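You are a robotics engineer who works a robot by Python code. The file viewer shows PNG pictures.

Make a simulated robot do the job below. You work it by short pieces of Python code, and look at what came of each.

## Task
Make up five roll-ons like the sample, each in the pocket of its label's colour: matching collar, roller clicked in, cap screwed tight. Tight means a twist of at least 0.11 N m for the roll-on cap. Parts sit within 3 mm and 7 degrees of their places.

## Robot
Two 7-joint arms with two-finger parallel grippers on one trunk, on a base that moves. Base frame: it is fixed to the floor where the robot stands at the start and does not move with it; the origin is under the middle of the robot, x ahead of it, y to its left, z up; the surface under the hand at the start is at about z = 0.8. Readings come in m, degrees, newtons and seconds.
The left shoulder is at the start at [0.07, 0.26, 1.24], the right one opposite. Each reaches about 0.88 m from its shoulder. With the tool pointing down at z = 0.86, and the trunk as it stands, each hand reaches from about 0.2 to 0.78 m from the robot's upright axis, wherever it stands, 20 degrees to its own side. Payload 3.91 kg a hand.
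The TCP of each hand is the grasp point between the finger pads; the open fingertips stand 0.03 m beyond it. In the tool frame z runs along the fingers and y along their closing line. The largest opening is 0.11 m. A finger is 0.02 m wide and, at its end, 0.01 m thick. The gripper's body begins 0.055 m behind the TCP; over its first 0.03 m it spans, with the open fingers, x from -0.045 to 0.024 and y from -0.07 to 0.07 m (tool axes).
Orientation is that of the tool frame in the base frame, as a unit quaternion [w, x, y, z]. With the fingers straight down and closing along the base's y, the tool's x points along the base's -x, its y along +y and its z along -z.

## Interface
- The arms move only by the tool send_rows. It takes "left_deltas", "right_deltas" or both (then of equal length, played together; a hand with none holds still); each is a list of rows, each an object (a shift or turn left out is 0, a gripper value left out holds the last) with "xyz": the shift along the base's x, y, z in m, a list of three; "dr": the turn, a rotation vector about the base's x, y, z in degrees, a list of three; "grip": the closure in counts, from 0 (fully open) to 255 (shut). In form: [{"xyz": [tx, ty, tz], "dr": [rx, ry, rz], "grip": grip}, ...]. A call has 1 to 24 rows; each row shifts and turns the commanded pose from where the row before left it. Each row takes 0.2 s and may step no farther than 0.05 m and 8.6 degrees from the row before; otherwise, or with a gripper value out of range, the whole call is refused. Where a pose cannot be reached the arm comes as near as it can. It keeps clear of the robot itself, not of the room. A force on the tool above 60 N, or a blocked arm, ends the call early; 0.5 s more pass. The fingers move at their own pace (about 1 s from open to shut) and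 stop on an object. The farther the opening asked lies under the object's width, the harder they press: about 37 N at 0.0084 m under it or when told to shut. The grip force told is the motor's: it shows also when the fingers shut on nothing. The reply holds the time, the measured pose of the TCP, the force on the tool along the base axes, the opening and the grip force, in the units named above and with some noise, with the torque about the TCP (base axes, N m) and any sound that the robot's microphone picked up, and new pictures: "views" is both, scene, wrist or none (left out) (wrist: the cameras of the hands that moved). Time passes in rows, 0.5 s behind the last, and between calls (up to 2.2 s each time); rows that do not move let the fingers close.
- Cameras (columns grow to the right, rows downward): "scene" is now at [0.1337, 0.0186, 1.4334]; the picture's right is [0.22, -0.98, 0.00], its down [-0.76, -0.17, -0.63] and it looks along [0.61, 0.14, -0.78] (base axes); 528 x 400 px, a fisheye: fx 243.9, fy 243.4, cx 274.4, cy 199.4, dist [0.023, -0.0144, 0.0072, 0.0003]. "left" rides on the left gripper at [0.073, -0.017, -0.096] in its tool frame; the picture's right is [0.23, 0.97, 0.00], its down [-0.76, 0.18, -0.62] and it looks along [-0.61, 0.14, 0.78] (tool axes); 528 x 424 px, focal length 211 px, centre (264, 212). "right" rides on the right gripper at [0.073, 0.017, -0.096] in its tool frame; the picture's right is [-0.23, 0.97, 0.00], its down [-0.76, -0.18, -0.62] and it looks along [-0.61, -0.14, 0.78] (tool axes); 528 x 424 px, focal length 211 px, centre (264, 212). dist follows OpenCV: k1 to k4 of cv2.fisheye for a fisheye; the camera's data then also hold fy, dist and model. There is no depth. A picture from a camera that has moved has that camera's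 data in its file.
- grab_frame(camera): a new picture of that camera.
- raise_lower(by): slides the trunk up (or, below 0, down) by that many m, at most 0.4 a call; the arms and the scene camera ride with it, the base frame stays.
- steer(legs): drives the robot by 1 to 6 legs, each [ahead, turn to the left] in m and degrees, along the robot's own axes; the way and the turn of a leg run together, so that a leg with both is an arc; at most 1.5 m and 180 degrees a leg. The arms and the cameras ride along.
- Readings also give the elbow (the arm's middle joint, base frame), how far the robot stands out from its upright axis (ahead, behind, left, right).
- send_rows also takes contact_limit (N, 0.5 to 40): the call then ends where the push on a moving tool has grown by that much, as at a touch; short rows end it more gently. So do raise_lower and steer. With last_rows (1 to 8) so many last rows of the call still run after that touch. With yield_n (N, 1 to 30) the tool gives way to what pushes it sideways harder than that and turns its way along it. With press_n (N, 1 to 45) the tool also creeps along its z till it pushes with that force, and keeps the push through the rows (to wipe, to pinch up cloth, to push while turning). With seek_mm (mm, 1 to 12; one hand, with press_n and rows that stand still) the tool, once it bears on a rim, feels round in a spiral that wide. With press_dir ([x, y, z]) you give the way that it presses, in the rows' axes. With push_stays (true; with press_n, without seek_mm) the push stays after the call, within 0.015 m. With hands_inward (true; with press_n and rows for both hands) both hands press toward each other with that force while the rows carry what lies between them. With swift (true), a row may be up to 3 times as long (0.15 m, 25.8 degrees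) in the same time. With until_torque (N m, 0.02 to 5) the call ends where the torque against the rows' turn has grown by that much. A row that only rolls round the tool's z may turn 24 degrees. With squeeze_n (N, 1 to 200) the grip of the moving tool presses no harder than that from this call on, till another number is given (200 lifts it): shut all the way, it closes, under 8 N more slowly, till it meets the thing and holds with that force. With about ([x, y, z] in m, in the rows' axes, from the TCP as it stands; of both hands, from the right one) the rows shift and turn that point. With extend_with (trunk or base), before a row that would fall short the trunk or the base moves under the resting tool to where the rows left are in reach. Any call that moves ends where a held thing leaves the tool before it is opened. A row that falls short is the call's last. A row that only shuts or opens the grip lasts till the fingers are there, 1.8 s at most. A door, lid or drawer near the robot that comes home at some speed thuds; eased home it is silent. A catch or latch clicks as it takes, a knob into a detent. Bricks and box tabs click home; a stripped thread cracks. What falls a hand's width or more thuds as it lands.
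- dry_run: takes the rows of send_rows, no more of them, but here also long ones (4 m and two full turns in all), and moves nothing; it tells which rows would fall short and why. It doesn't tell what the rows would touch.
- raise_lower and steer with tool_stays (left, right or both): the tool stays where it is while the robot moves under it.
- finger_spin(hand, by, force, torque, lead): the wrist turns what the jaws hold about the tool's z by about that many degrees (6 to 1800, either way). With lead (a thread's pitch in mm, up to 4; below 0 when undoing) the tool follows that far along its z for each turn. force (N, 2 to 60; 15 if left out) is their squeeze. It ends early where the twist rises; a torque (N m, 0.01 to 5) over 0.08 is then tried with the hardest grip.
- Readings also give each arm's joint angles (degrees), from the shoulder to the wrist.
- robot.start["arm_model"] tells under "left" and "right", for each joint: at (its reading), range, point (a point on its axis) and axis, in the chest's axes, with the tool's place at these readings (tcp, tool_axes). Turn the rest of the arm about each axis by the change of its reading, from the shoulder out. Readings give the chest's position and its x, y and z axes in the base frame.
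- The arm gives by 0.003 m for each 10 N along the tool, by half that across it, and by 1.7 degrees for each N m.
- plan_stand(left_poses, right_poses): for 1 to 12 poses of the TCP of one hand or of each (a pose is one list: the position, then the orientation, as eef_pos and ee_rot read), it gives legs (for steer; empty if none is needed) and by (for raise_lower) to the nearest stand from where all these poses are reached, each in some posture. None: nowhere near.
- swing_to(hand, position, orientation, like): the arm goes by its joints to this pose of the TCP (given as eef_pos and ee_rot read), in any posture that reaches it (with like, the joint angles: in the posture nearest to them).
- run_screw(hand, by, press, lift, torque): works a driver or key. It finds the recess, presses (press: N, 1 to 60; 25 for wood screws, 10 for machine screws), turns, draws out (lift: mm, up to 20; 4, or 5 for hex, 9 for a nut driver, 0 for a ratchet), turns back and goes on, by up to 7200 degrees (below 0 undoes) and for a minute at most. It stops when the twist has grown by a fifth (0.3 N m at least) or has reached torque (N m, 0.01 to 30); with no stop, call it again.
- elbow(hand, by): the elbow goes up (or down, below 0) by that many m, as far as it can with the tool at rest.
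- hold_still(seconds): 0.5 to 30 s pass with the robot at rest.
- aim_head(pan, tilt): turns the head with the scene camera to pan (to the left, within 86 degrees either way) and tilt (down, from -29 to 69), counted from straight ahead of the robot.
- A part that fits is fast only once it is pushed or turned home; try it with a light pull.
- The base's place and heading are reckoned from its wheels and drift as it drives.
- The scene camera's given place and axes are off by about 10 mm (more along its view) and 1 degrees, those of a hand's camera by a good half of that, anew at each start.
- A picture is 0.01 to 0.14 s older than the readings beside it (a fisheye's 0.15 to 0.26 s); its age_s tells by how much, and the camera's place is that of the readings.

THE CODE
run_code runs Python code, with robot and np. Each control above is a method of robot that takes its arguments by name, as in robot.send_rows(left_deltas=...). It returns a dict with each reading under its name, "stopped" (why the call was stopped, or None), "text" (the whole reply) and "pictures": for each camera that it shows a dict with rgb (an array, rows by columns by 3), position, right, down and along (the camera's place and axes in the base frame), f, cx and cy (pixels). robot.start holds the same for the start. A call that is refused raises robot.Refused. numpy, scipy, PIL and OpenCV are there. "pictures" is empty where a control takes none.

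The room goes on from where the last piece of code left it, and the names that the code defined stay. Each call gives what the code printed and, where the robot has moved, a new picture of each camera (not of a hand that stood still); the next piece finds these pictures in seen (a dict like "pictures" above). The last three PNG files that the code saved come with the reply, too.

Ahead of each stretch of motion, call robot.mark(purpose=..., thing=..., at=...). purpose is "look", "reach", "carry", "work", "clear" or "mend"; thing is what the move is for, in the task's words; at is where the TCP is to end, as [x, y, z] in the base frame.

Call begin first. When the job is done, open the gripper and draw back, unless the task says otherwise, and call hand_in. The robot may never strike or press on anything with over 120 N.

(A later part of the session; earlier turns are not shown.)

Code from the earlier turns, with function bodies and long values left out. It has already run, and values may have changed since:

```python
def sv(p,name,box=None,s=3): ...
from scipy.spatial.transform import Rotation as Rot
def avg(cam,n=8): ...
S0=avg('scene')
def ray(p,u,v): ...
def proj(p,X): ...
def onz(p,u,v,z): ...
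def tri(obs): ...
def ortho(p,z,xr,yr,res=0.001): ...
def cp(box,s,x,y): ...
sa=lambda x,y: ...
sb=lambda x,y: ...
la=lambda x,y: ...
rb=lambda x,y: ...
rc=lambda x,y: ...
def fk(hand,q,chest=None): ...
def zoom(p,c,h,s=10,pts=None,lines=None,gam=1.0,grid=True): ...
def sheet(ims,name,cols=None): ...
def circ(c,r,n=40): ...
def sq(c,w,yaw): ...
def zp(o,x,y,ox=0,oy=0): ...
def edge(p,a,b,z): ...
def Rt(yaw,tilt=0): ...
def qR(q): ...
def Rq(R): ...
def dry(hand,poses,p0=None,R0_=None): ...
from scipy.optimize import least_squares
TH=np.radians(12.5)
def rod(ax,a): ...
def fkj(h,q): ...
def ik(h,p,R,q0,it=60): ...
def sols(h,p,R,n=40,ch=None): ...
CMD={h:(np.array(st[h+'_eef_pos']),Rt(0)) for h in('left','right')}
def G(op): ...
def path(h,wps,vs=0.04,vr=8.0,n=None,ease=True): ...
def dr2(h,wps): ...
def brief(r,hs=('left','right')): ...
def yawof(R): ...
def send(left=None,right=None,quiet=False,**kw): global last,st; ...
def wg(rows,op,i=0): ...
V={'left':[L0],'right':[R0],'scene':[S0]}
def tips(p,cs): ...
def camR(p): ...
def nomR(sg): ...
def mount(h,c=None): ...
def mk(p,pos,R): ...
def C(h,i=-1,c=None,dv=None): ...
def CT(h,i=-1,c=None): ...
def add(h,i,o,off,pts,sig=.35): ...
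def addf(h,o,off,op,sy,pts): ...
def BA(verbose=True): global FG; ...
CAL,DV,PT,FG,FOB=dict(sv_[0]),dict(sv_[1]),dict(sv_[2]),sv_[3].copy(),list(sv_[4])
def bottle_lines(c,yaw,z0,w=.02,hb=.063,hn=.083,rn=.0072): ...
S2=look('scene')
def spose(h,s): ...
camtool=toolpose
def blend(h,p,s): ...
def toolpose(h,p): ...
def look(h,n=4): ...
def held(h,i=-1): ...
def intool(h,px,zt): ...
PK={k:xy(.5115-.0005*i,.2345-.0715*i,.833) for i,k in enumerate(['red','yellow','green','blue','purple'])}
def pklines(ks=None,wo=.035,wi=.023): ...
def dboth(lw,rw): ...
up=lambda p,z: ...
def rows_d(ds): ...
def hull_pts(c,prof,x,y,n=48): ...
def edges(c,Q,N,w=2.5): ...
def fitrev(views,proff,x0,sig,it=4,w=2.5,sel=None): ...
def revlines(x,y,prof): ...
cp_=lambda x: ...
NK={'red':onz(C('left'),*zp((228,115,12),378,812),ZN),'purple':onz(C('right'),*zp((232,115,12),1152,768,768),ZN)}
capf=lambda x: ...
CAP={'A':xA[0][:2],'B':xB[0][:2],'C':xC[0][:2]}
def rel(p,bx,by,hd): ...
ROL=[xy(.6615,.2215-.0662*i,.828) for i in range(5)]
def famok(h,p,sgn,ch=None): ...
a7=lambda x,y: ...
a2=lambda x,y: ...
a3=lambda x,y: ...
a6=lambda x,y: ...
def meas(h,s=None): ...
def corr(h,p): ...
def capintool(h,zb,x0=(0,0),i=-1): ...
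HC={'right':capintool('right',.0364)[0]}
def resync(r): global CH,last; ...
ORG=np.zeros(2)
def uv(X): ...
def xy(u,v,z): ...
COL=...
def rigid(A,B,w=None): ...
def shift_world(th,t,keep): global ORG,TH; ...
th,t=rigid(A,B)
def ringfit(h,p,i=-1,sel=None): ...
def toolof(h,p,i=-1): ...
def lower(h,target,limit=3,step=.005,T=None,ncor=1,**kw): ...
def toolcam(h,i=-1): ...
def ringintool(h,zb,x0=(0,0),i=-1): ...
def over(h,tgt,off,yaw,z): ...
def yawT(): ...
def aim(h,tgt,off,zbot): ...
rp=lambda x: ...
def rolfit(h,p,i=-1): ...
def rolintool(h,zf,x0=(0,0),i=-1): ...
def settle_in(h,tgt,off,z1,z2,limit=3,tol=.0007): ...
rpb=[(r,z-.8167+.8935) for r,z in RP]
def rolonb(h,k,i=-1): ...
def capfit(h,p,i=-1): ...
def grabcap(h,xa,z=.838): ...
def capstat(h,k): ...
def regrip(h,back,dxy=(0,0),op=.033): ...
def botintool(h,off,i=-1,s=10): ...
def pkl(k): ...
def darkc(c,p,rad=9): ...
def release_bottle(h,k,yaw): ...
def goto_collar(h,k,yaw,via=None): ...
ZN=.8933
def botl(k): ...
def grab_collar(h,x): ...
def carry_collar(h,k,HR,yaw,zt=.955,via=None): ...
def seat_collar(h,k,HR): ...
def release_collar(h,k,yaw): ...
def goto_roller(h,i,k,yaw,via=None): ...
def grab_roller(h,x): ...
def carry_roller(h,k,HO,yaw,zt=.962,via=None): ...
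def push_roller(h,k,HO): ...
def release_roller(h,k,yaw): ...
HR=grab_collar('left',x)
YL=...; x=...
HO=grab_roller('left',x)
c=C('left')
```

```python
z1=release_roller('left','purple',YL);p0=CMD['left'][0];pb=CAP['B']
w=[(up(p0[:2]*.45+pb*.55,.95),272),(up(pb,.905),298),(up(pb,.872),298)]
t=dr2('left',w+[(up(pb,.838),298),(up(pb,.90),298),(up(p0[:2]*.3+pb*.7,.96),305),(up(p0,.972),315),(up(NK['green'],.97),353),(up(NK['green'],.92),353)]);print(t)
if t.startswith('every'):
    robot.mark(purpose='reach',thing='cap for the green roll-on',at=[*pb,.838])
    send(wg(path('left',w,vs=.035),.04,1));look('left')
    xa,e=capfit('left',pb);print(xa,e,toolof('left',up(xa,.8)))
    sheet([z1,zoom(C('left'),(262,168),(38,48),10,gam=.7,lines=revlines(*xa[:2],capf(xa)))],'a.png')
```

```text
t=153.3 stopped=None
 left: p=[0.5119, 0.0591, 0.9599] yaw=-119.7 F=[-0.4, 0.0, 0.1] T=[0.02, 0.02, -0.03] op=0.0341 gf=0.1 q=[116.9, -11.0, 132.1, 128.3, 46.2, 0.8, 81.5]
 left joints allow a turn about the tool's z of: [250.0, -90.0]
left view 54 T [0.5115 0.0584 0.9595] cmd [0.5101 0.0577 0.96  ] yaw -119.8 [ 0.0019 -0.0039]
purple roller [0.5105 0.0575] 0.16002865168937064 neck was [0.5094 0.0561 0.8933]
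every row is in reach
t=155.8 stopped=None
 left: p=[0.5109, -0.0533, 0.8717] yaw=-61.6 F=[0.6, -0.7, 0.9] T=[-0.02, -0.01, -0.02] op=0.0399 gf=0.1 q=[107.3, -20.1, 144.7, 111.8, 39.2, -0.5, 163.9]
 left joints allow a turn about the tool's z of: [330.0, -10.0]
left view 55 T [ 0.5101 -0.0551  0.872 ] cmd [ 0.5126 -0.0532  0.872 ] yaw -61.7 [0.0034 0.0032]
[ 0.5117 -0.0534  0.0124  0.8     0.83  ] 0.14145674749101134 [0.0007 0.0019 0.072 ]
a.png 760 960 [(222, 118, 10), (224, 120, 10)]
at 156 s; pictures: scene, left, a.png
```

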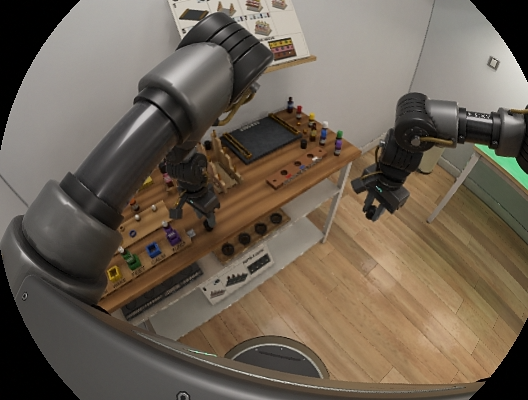

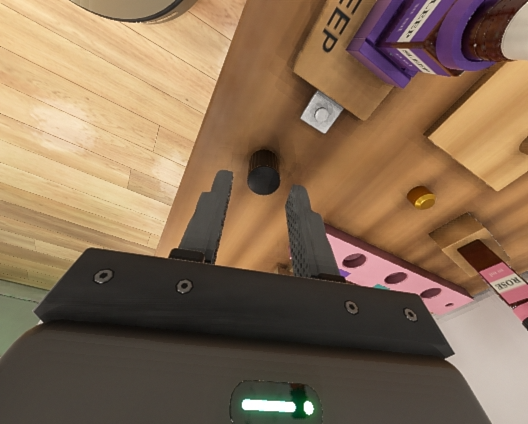

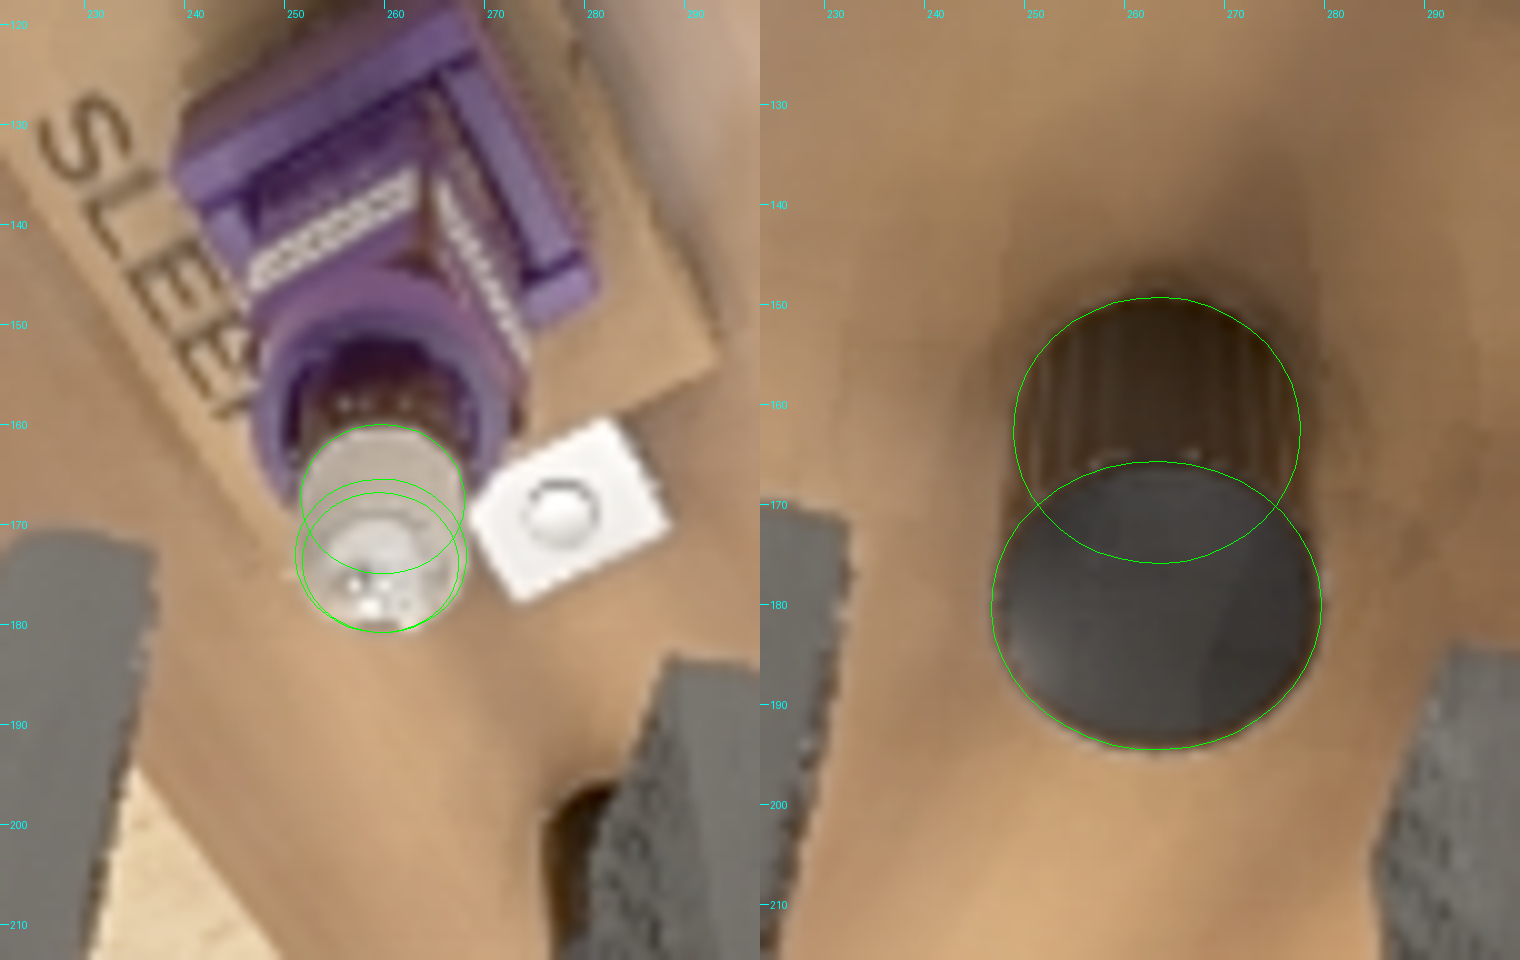

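```python
def capview(h,k):
    a,e,zz=capintool(h,HC[h][2],HC[h]);print('cap',a,e,'neck',toolof(h,NK[k]))
    sheet([zoom(C(h),(262,170),(36,48),12,gam=.6,lines=botl(k)[2:]+[circ(up(NK[k],.8815),.0114)]+revlines(*NK[k][:2],rpb[:1]))],'a.png')
a=grabcap('left',xa)
if a is not None and .023<last['left_opening']<.0255:
    robot.mark(purpose='carry',thing='cap for the green roll-on',at=[*NK['green'][:2],.927])
    YC=352;p=over('left',NK['green'],HC['left'],YC,.915+HC['left'][2]);p0=CMD['left'][0]
    send(path('left',[(up(p0,.90),298),(up(p0[:2]*.8+NK['purple'][:2]*.2,.955),303),(up(NK['purple'],.975),322),(up(p,.972),YC),(p,YC)],vs=.04));look('left');capview('left','green')
```

```text
t=157.6 stopped=None
 left: p=[0.5138, -0.0521, 0.8382] yaw=-61.6 F=[-0.9, 0.3, -0.3] T=[0.0, 0.03, -0.02] op=0.0399 gf=0.1 q=[102.7, -18.3, 146.1, 108.2, 36.8, -2.4, 164.8]
 left joints allow a turn about the tool's z of: [340.0, 0.0]
left view 56 T [ 0.5129 -0.0521  0.8382] cmd [ 0.5142 -0.0515  0.838 ] yaw -61.7 [0.0027 0.0033]
before [ 0.0001 -0.0017  0.0382] 0.35431539569394566
t=159.2 stopped=None
 left: p=[0.5142, -0.0519, 0.8386] yaw=-61.6 F=[0.2, -0.2, 0.8] T=[0.01, 0.01, 0.02] op=0.0246 gf=9.6 q=[102.7, -18.2, 146.0, 108.1, 36.9, -2.3, 164.8]
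 left_mean force: [0.2, 0.01, 0.05]
 right_mean force: [0.11, -0.1, 0.22]
 left joints allow a turn about the tool's z of: [340.0, 0.0]
left view 57 T [ 0.5135 -0.0519  0.8386] cmd [ 0.5142 -0.0515  0.838 ] yaw -61.6 [0.0019 0.003 ]
held [0.0001 0.0001 0.0386] 0.46807813148630095
a.png 720 720 [(219, 150, 8)]
t=162.1 stopped=None
 left: p=[0.4807, 0.199, 0.9528] yaw=-7.9 F=[0.1, -0.5, -0.4] T=[0.04, 0.02, 0.0] op=0.0244 gf=9.8 q=[116.5, 10.2, 122.7, 137.5, 45.5, -6.2, 163.6]
 left joints allow a turn about the tool's z of: [330.0, -10.0]
left view 58 T [0.481  0.1978 0.9533] cmd [0.4808 0.1985 0.9536] yaw -8.0 [-0.0013  0.0011]
cap [0.0001 0.     0.0386] 0.2867729544747486 neck [0.0004 0.0008 0.06  ]
a.png 864 1152 [(226, 122, 12)]
at 162 s; pictures: scene, left, a.png
```

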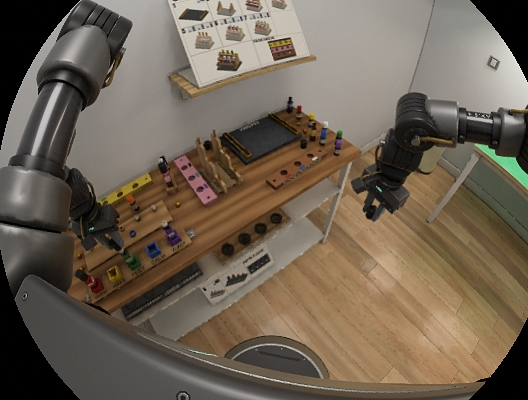

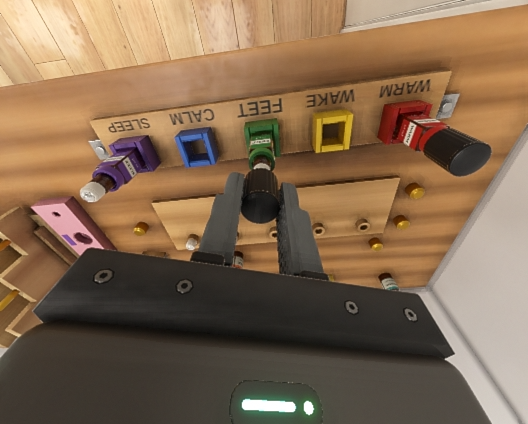

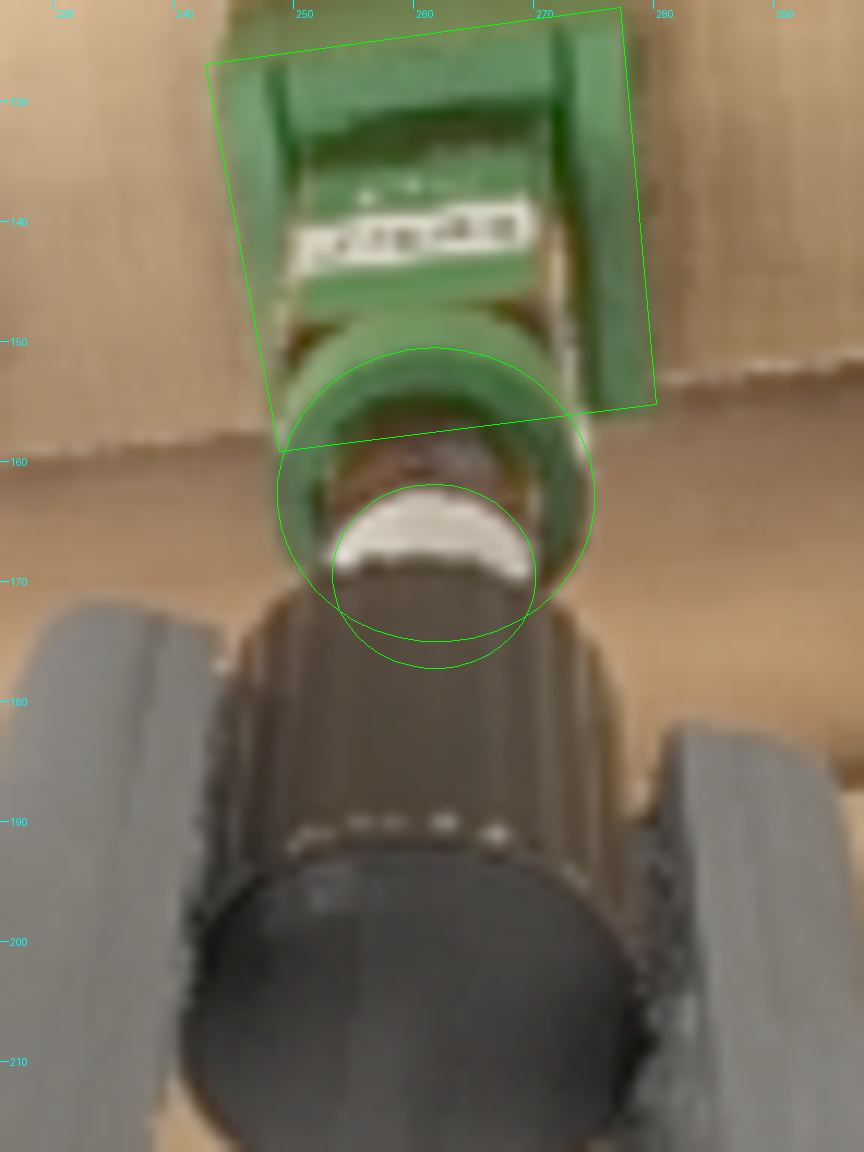

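```python
def room(h):
    q=last[h+'_joint angles'][6];return (q+168) if h=='left' else (168-q)
def stroke(h,k,ang,per=22,tq=.09,cor=True,off=None,**kw):
    """clockwise stroke about the cap's own axis"""
    off=HC[h] if off is None else off
    n=int(np.ceil(ang/per));rows=[]
    if cor:
        d=(aim(h,NK[k],off,.885)-C(h)['T'])[:2]
        if np.linalg.norm(d)>.0009: rows=[{'xyz':[float(d[0]*.7),float(d[1]*.7),0]}]
    y0=yawof(meas(h)[1]);r=send(**{h:rows+[{'dr':[0,0,-ang/n]}]*n},press_n=3,until_torque=tq,**kw);capstat(h,k)
    return r
def set_cap(h,k):
    r=lower(h,aim(h,NK[k],HC[h],.884),limit=3,step=.004);look(h);b=C(h)['T'][2]-HC[h][2]
    print('cap bottom',b,(aim(h,NK[k],HC[h],b)-C(h)['T'])*1e3);return b
b=set_cap('left','green')
if b<.8905:
    robot.mark(purpose='work',thing='cap of the green roll-on',at=[*NK['green'][:2],.921])
    r=stroke('left','green',room('left'))
```

```text
t=164.4 stopped=stopped in row 8 (left hand): the force on the tool changed by as much as was asked; the commanded pose now lies on the row's line, as far along as the tool got
 left: p=[0.4813, 0.197, 0.927] yaw=-7.9 F=[0.0, 1.4, 1.4] T=[0.0, 0.06, -0.04] op=0.0244 gf=9.7 q=[112.2, 11.5, 125.4, 135.7, 46.2, -9.6, 164.7]
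 left joints allow a turn about the tool's z of: [330.0, 0.0]
 stopped in row 8 (left hand): the force on the tool changed by as much as was asked; the commanded pose now lies on the row's line, as far along as the tool got
left view 59 T [0.4814 0.1973 0.9278] cmd [0.4813 0.197  0.927 ] yaw -8.0 [-0.0021 -0.0004]
cap bottom 0.8891475595075297 [-0.5879  1.2558 -0.0002]
t=168.4 stopped=None
 left: p=[0.4804, 0.199, 0.9228] yaw=19.5 F=[-0.5, 0.4, 0.5] T=[-0.02, 0.04, -0.02] op=0.0244 gf=9.8 q=[111.1, 11.4, 124.9, 135.8, 47.5, -10.4, -168.2]
 left joints allow a turn about the tool's z of: [0.0, -340.0]
left view 60 T [0.4806 0.1984 0.9244] cmd [0.4804 0.199  0.9228] yaw 19.5 [ 0.0019 -0.0009]
cap bottom 0.8858 [0.208  0.2034]
a.png 720 960 [(226, 132, 10)]
at 168 s; pictures: scene, left, a.png
```

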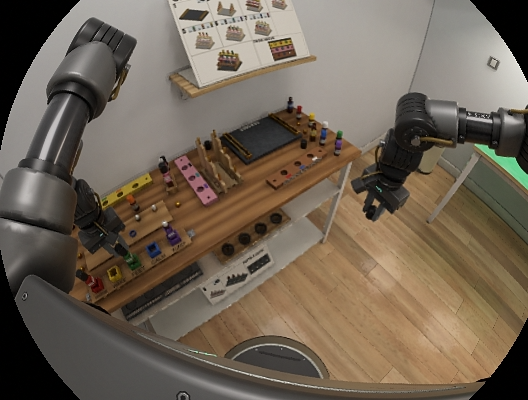

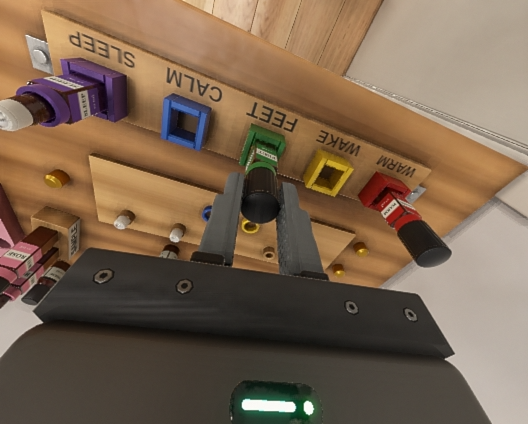

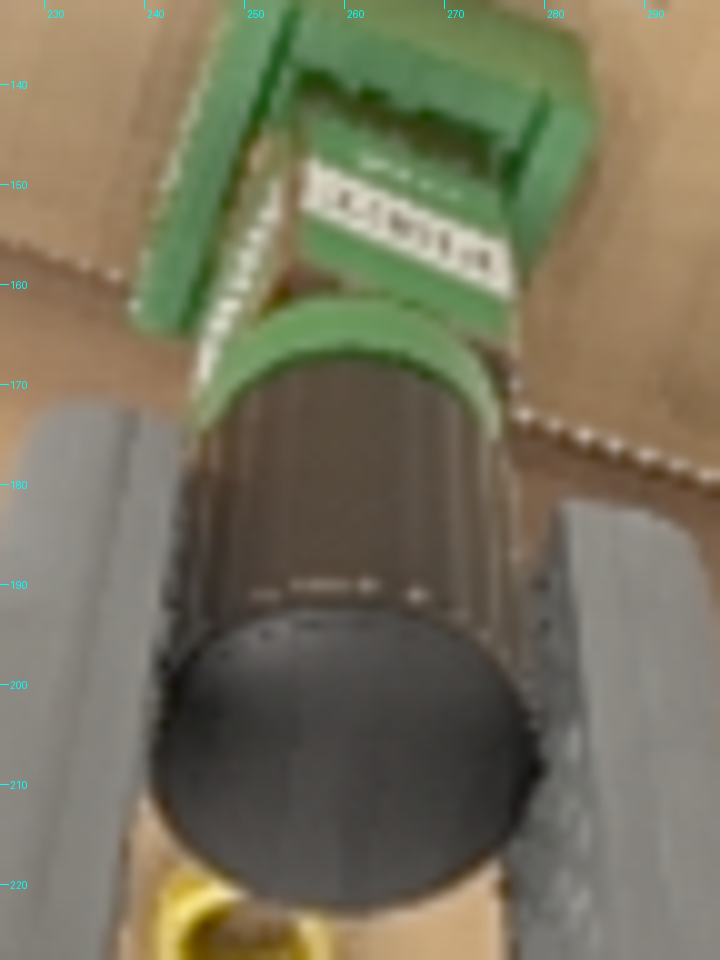

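```python
def tighten(h):
    for i in range(4):
        r=send(**{h:[{'dr':[0,0,-4 if i==0 else -1.5]},{},{}]});tz=r[h+'_torque'][2]
        if tz>=.16: return True
    return False
regrip('left',286);r=stroke('left','green',286,per=21,cor=False)
if not r['stopped']:
    regrip('left',142);r=stroke('left','green',142,per=8,tq=.13,cor=False)
if r['stopped'] and C('left')['T'][2]-HC['left'][2]<.884: print('tight',tighten('left'))
```

```text
t=172.6 stopped=None
 left: p=[0.4806, 0.1979, 0.9229] yaw=-54.4 F=[-1.5, -0.1, 0.3] T=[0.01, 0.02, 0.01] op=0.0239 gf=17.8 q=[106.9, 8.9, 120.9, 135.4, 54.0, -10.0, 118.0]
 left_mean force: [-0.07, -0.34, 0.15]
 right_mean force: [-0.07, -0.17, -0.15]
 left joints allow a turn about the tool's z of: [290.0, -50.0]
t=175.9 stopped=None
 left: p=[0.4792, 0.1995, 0.9208] yaw=19.2 F=[-0.8, 0.0, -0.1] T=[-0.01, 0.04, 0.01] op=0.0241 gf=17.5 q=[105.9, 9.0, 120.4, 135.3, 55.5, -10.3, -168.6]
 left joints allow a turn about the tool's z of: [0.0, -340.0]
left view 61 T [0.4802 0.1993 0.9207] cmd [0.4792 0.1995 0.9208] yaw 19.3 [-0.0021 -0.0049]
cap bottom 0.8821 [ 0.7042 -0.5315]
a.png 720 960 [(226, 132, 10)]
t=179.2 stopped=None
 left: p=[0.4814, 0.2006, 0.9197] yaw=161.5 F=[0.1, -0.2, 0.7] T=[-0.04, -0.02, 0.02] op=0.0241 gf=17.1 q=[104.4, 8.3, 119.0, 135.0, 57.7, -10.1, -26.3]
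 left_mean force: [0.0, -0.08, 0.27]
 right_mean force: [0.2, -0.08, 0.05]
 left joints allow a turn about the tool's z of: [140.0, -200.0]
t=182.4 stopped=stopped in row 14 (left hand): the torque grew by the amount asked; the commanded pose is now the measured one
 left: p=[0.4792, 0.1986, 0.9202] yaw=65.2 F=[-0.4, 0.2, 0.0] T=[-0.02, -0.04, -0.01] op=0.0239 gf=18.1 q=[104.0, 8.1, 118.8, 135.3, 58.5, -10.8, -122.7]
 left joints allow a turn about the tool's z of: [50.0, -290.0]
 stopped in row 14 (left hand): the torque grew by the amount asked; the commanded pose is now the measured one
left view 62 T [0.4803 0.1986 0.9192] cmd [0.4792 0.1986 0.9202] yaw 65.3 [ 0.0027 -0.0076]
cap bottom 0.8806 [0.485  0.4723]
a.png 720 960 [(226, 132, 10)]
t=183.1 stopped=None
 left: p=[0.4789, 0.1989, 0.9202] yaw=61.7 F=[0.1, -1.1, 0.0] T=[-0.01, -0.08, -0.02] op=0.0239 gf=17.5 q=[104.0, 8.2, 118.8, 135.5, 58.5, -10.9, -126.6]
 left_mean force: [0.21, -0.69, 0.62]
 right_mean force: [0.23, 0.28, 0.11]
 left joints allow a turn about the tool's z of: [40.0, -290.0]
t=183.8 stopped=None
 left: p=[0.4789, 0.1987, 0.9202] yaw=60.3 F=[-0.6, -0.3, 0.7] T=[-0.05, 0.01, 0.02] op=0.0239 gf=17.9 q=[104.0, 8.2, 118.8, 135.4, 58.5, -10.9, -128.0]
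 left_mean force: [-0.32, -0.29, 0.27]
 right_mean force: [-0.06, 0.71, 0.16]
 left joints allow a turn about the tool's z of: [40.0, -300.0]
t=184.5 stopped=None
 left: p=[0.479, 0.1989, 0.9203] yaw=59.1 F=[-0.9, -2.0, 0.4] T=[-0.07, 0.02, 0.2] op=0.0239 gf=18.1 q=[104.0, 8.4, 118.8, 135.3, 58.6, -10.7, -129.2]
 left_mean force: [-1.73, -1.81, 0.34]
 right_mean force: [0.13, 0.09, -0.38]
 left joints allow a turn about the tool's z of: [40.0, -300.0]
tight True
at 185 s; pictures: scene, left, a.png
```

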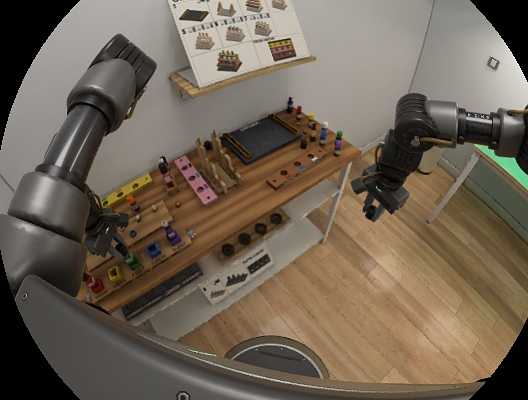

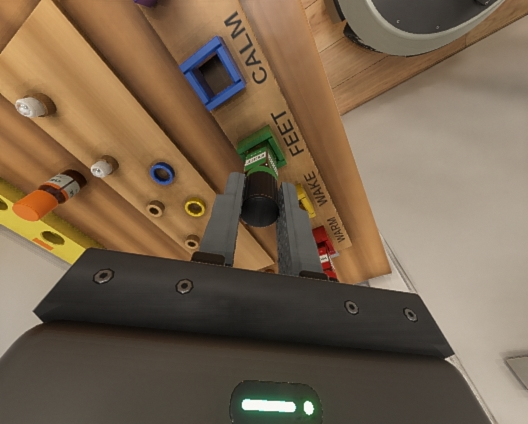

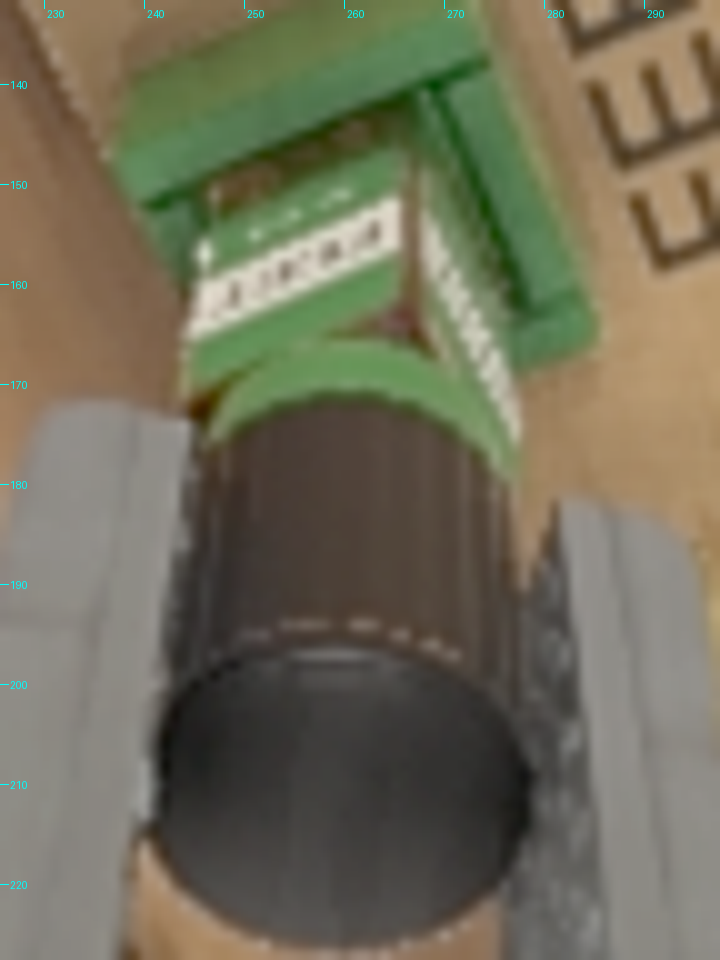

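```python
def release_cap(h,k,z=.97):
    robot.mark(purpose='clear',thing='cap of the %s roll-on'%k,at=[*NK[k][:2],z])
    CM=CMD[h];R=Rot.from_euler('z',2.5,degrees=True)*CM[1];CMD[h]=(CM[0],R)
    rows=[{'dr':[0,0,2.5]},{'grip':G(.04)}]+path(h,[(up(CM[0],z),R)],vs=.035);CMD[h]=CM
    send(**{h:rows});look(h)
release_cap('left','green')
S4=look('scene',8)
sheet([zoom(C('left'),(262,165),(36,48),10,gam=.7,lines=[sq(PK['green'],.0345,yawT())])],'a.png')
sv(S4,'b.png',(150,30,390,210),7)
sv(S2,'c.png',(340,50,510,150),9)
```

```text
t=186.1 stopped=None
 left: p=[0.4791, 0.1981, 0.9694] yaw=60.8 F=[0.0, -0.4, 0.7] T=[0.03, -0.01, -0.02] op=0.0399 gf=0.0 q=[111.4, 6.2, 112.4, 139.2, 58.5, -3.4, -130.5]
 left joints allow a turn about the tool's z of: [40.0, -300.0]
left view 63 T [0.4791 0.1987 0.9689] cmd [0.4792 0.1986 0.97  ] yaw 60.8 [ 0.0008 -0.0099]
a.png 720 960 [(226, 117, 10)]
at 186 s; pictures: scene, left, a.png, b.png, c.png
```

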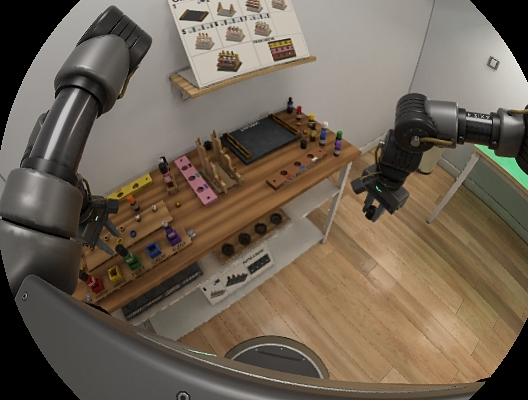

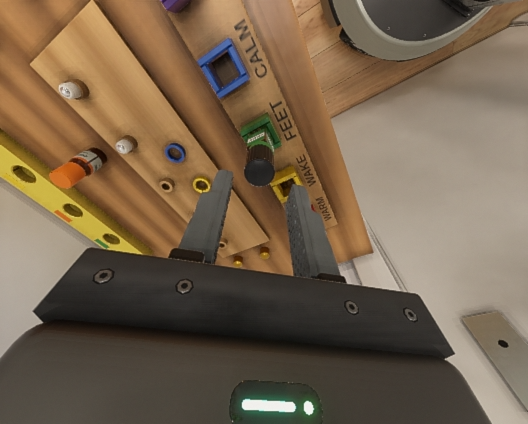

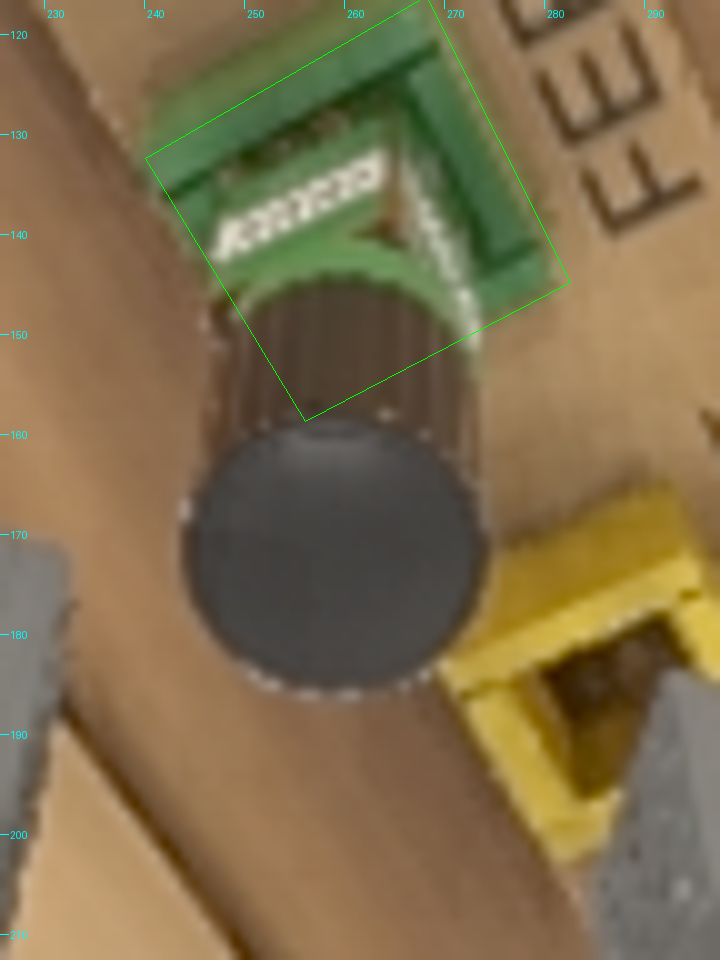

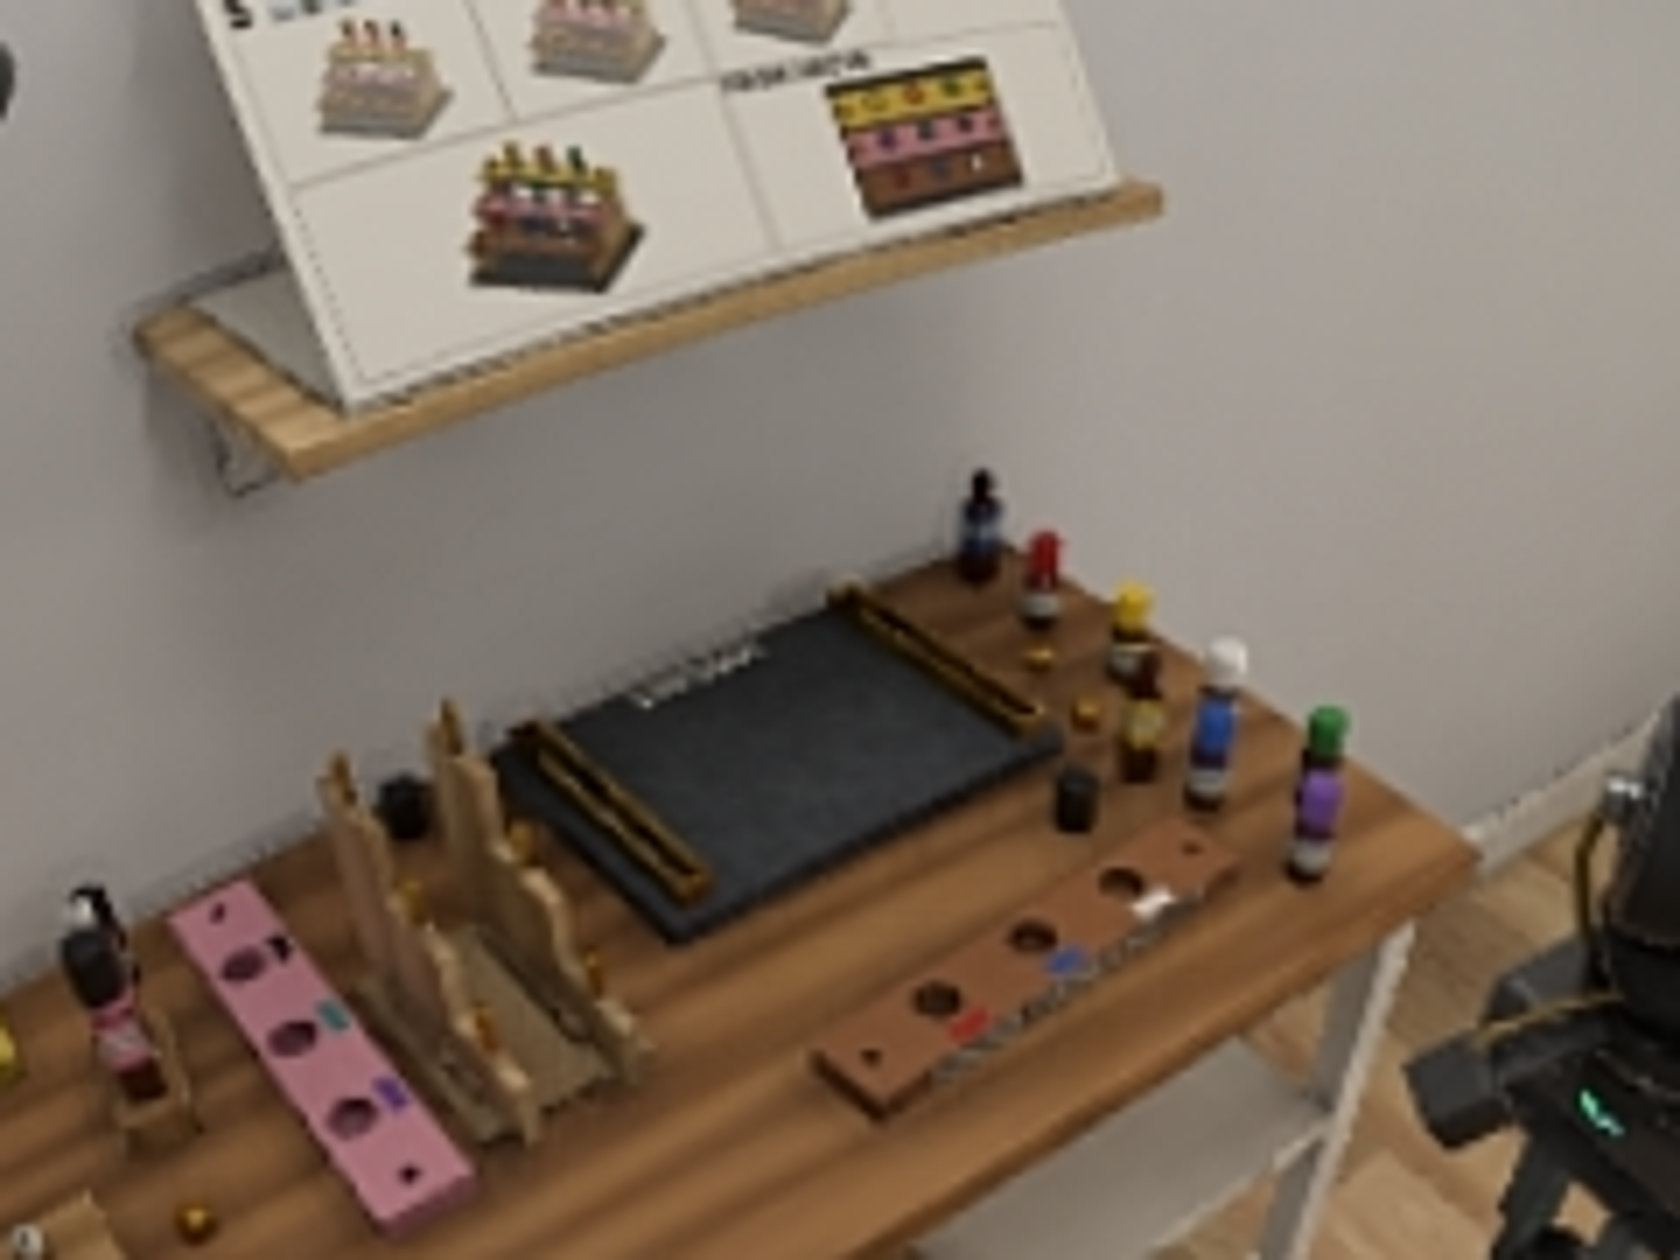

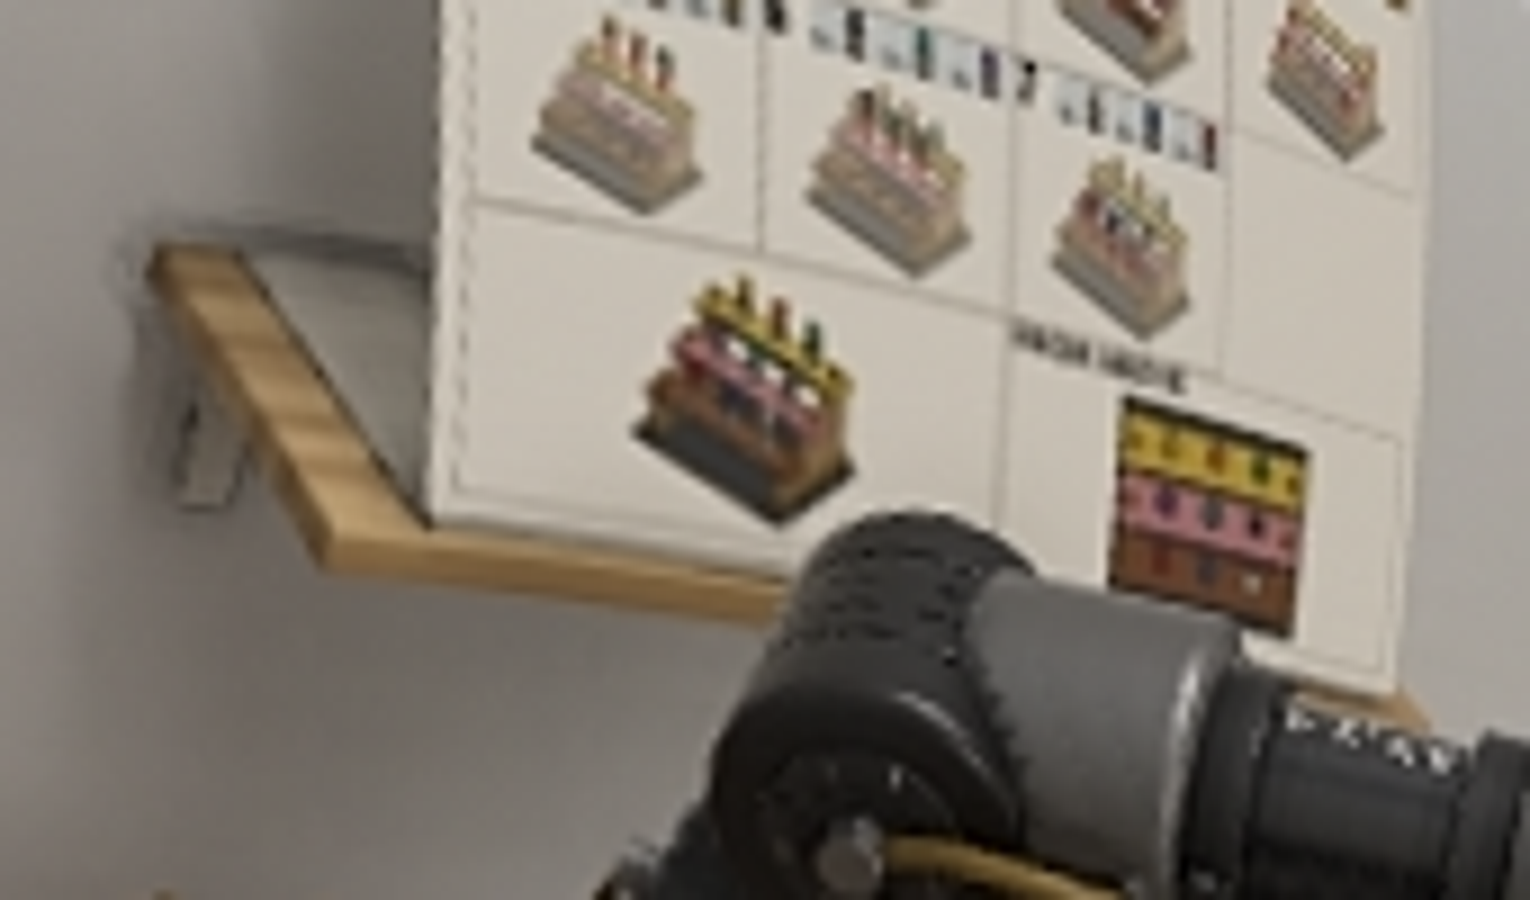

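```python
Mz=np.array([[np.cos(th),-np.sin(th),0],[np.sin(th),np.cos(th),0],[0,0,1]])
def oldS(p): q=mk(p,Mz@p['position']+[*t_old,0],Mz@camR(p));return q
# transform of the first stand's frame into the present one
t_old=ORG.copy()
SC=np.zeros(6)
def CS(p,c=None):
    c=SC if c is None else c;R=camR(p);return mk(p,p['position']+R@c[:3],R@Rot.from_rotvec(c[3:]).as_matrix())
s0,s2=oldS(S0),oldS(S2)
s4=lambda x,y:cp((150,30),7,x,y)
kn=[(s0,sa(*q)[1:],up(P_,z)) for q,P_,z in[((488,514),PT['cpurple'],.811),((598,501),PT['cgreen'],.811),((701,499),PT['cyellow'],.811),((816,501),PT['cblue'],.811),((953,511),COL['red'],.811),((1118,400),PT['trBR'],.807),((642,200),PT['mred'],.8815),((499,250),CAP['A'],.83),((396,664),PK['red'],.833),((724,670),PK['green'],.833),((1073,676),PK['purple'],.833)]]
kn+=[(s0,sb(*q)[1:],up(P_,z)) for q,P_,z in[((183,727),CAP['B'],.83),((269,562),PT['kh1'],.818),((242,474),PT['kb1'],.818),((224,367),PT['kb2'],.818),((203,268),PT['kb3'],.818),((631,606),PT['mpur'],.8815)]]
kn+=[(S4,s4(*q),up(P_,z)) for q,P_,z in[((408,1174),PT['kh1'],.818),((352,1115),PT['kb1'],.818),((292,1038),PT['kb2'],.818),((242,965),PT['kb3'],.818),((218,912),PT['kh2'],.818),((403,787),CAP['E'],.83)]]
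f=lambda c:np.r_[np.concatenate([proj(CS(p,c),X)-q for p,q,X in kn])/.4,c[:3]/.01,c[3:]/.02]
s=least_squares(f,np.zeros(6),x_scale=1e-3,loss='soft_l1');SC=s.x;print(SC[:3]*1e3,np.degrees(SC[3:]),np.sqrt((s.fun[:-6]**2).mean())*.4)
c0,c2,c4=CS(s0),CS(s2),CS(S4)
z5=lambda x,y:cp((420,140),12,x,y)
FAR={}
for n,a,b,z in[('blue',z5(395,178),s4(982,480),.881),('yellow',z5(533,657),s4(1150,655),.881),('capD',z5(323,785),s4(1076,780),.83),('redtop',z5(447,338),s4(1045,542),.88),('yeltop',z5(547,515),s4(1134,595),.88),('whitetop',z5(650,700),s4(1226,653),.88),('bluetop',z5(590,797),s4(1216,715),.88)]:
    A=onz(c0,*a,z);B=onz(c4,*b,z);FAR[n]=(A+B)/2;print(n,uv(A),uv(B),tri([(c0,)+a,(c4,)+b])[0][2])
for n,a,b in[('redb',z5(378,455),s4(1041,620)),('yelb',z5(470,627),s4(1129,668)),('blueb',z5(495,925),s4(1205,797))]: print(n,uv(onz(c0,*a,.8)),uv(onz(c4,*b,.8)))
def onu(c,px,u):
    d=ray(c,*px);n=np.array([np.cos(TH),np.sin(TH),0]);return c['position']+d*(u-uv(c['position'])[0])/(d@n)
for u in(.895,.91):
    for c,bk,fr,frb in[(c2,cp((340,50),9,160,243),cp((340,50),9,333,540),cp((340,50),9,325,570)),(c4,s4(140,322),s4(287,452),s4(298,480))]:
        X=onu(c,bk,u);F=onz(c,*fr,X[2]);print('shelf back',uv(X),X[2],'front',uv(F),'under z',onu(c,frb,uv(F)[0])[2])
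print('front-right',uv(onz(c4,*s4(1160,190),X[2])))
print('tri',[ (uv(q),q[2]) for q in[tri([(c2,)+cp((340,50),9,333,540),(c4,)+s4(287,452)])[0],tri([(c2,)+cp((340,50),9,160,243),(c4,)+s4(140,322)])[0]]])
print('table back',uv(onz(c4,*s4(1000,550),.8)),uv(onz(c4,*s4(330,835),.8)),'front',uv(onz(c4,*s4(1478,848),.8)))
sv(S4,'a.png',(90,170,370,400),5)
```

```text
[ 4.8399 -1.713   9.5842] [-0.7871 -0.1171 -0.2442] 0.2967140165279356
blue [ 0.8186 -0.7713] [ 0.8138 -0.7705] 0.8730359106158472
yellow [ 0.5977 -0.7019] [ 0.5997 -0.7079] 0.8759578278508018
capD [ 0.5881 -0.6405] [ 0.5854 -0.6416] 0.8199137585222787
redtop [ 0.7376 -0.7477] [ 0.7298 -0.7482] 0.8517658722347914
yeltop [ 0.658  -0.7466] [ 0.6521 -0.7482] 0.8539803653023705
whitetop [ 0.5823 -0.7483] [ 0.5765 -0.7471] 0.8621544797880772
bluetop [ 0.5455 -0.6972] [ 0.5378 -0.6965] 0.8507452327040241
redb [ 0.7591 -0.7785] [ 0.7525 -0.7729]
yelb [ 0.6783 -0.7788] [ 0.6766 -0.7797]
blueb [ 0.5546 -0.7213] [ 0.554  -0.7205]
shelf back [ 0.895  -0.2844] 1.1224217588546281 front [ 0.6801 -0.2794] under z 1.1119023422718466
shelf back [ 0.895  -0.2846] 1.1226988087486838 front [ 0.6865 -0.2781] under z 1.108758294641157
shelf back [ 0.91   -0.2898] 1.1163552525373612 front [ 0.6908 -0.2847] under z 1.1056262571131794
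shelf back [ 0.91   -0.2884] 1.1172523684848685 front [ 0.6978 -0.2817] under z 1.1030594570051684
front-right [ 0.6943 -0.7824]
tri [(array([ 0.6564, -0.2681]), np.float64(1.1365962207003661)), (array([ 0.8932, -0.284 ]), np.float64(1.1232364654608604))]
table back [ 0.838  -0.8132] [ 0.8525 -0.3022] front [ 0.4241 -0.822 ]
at 186 s; pictures: a.png
```

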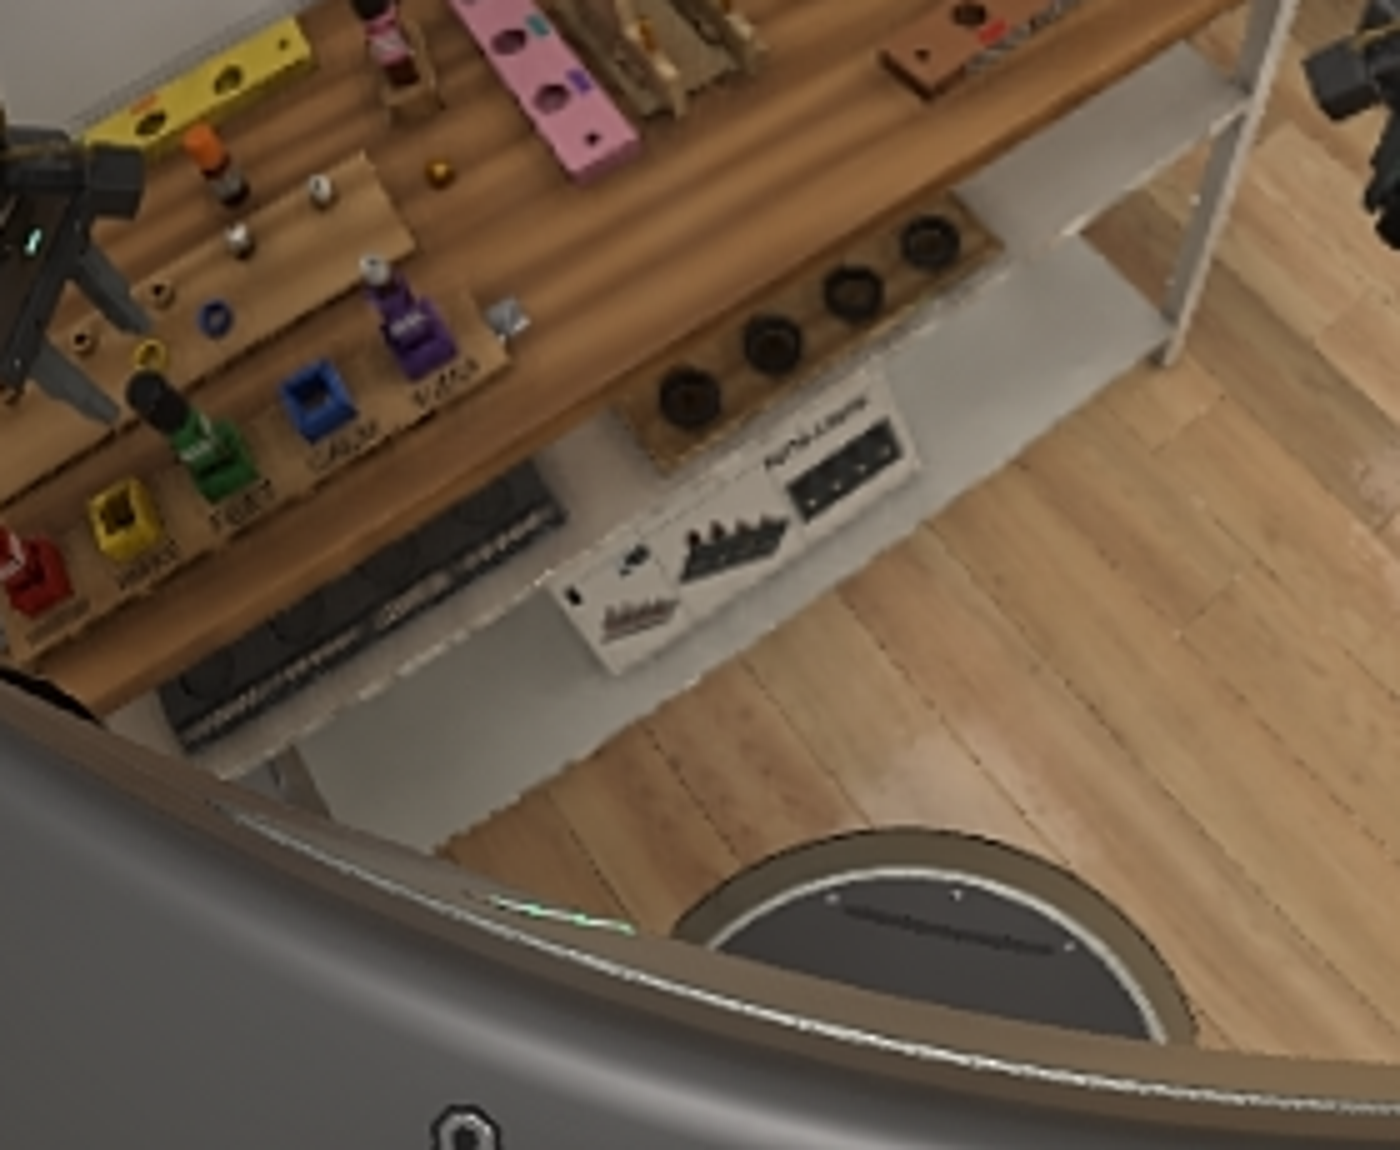

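```python
def stretch(p):
    q=dict(p);a=p['rgb'].astype(float);q['rgb']=np.clip((a-90)*2.2,0,255).astype(np.uint8);return q
sheet([zoom(stretch(C('left',30)),(55,108),(55,40),8),zoom(stretch(C('left',31)),(55,120),(55,40),8),zoom(stretch(C('left',20)),(478,95),(55,40),8),zoom(stretch(C('left',0)),(290,255),(55,40),8)],'a.png',2)
sheet([zoom(C('left',50),(470,310),(58,70),7,gam=.8),zoom(C('right',7),(470,235),(58,70),7,gam=.8)],'b.png',2)
```

```text
a.png 880 640 [(0, 68, 8), (0, 80, 8), (423, 55, 8), (235, 215, 8)]
b.png 812 980 [(412, 240, 7), (412, 165, 7)]
at 186 s; pictures: a.png, b.png
```

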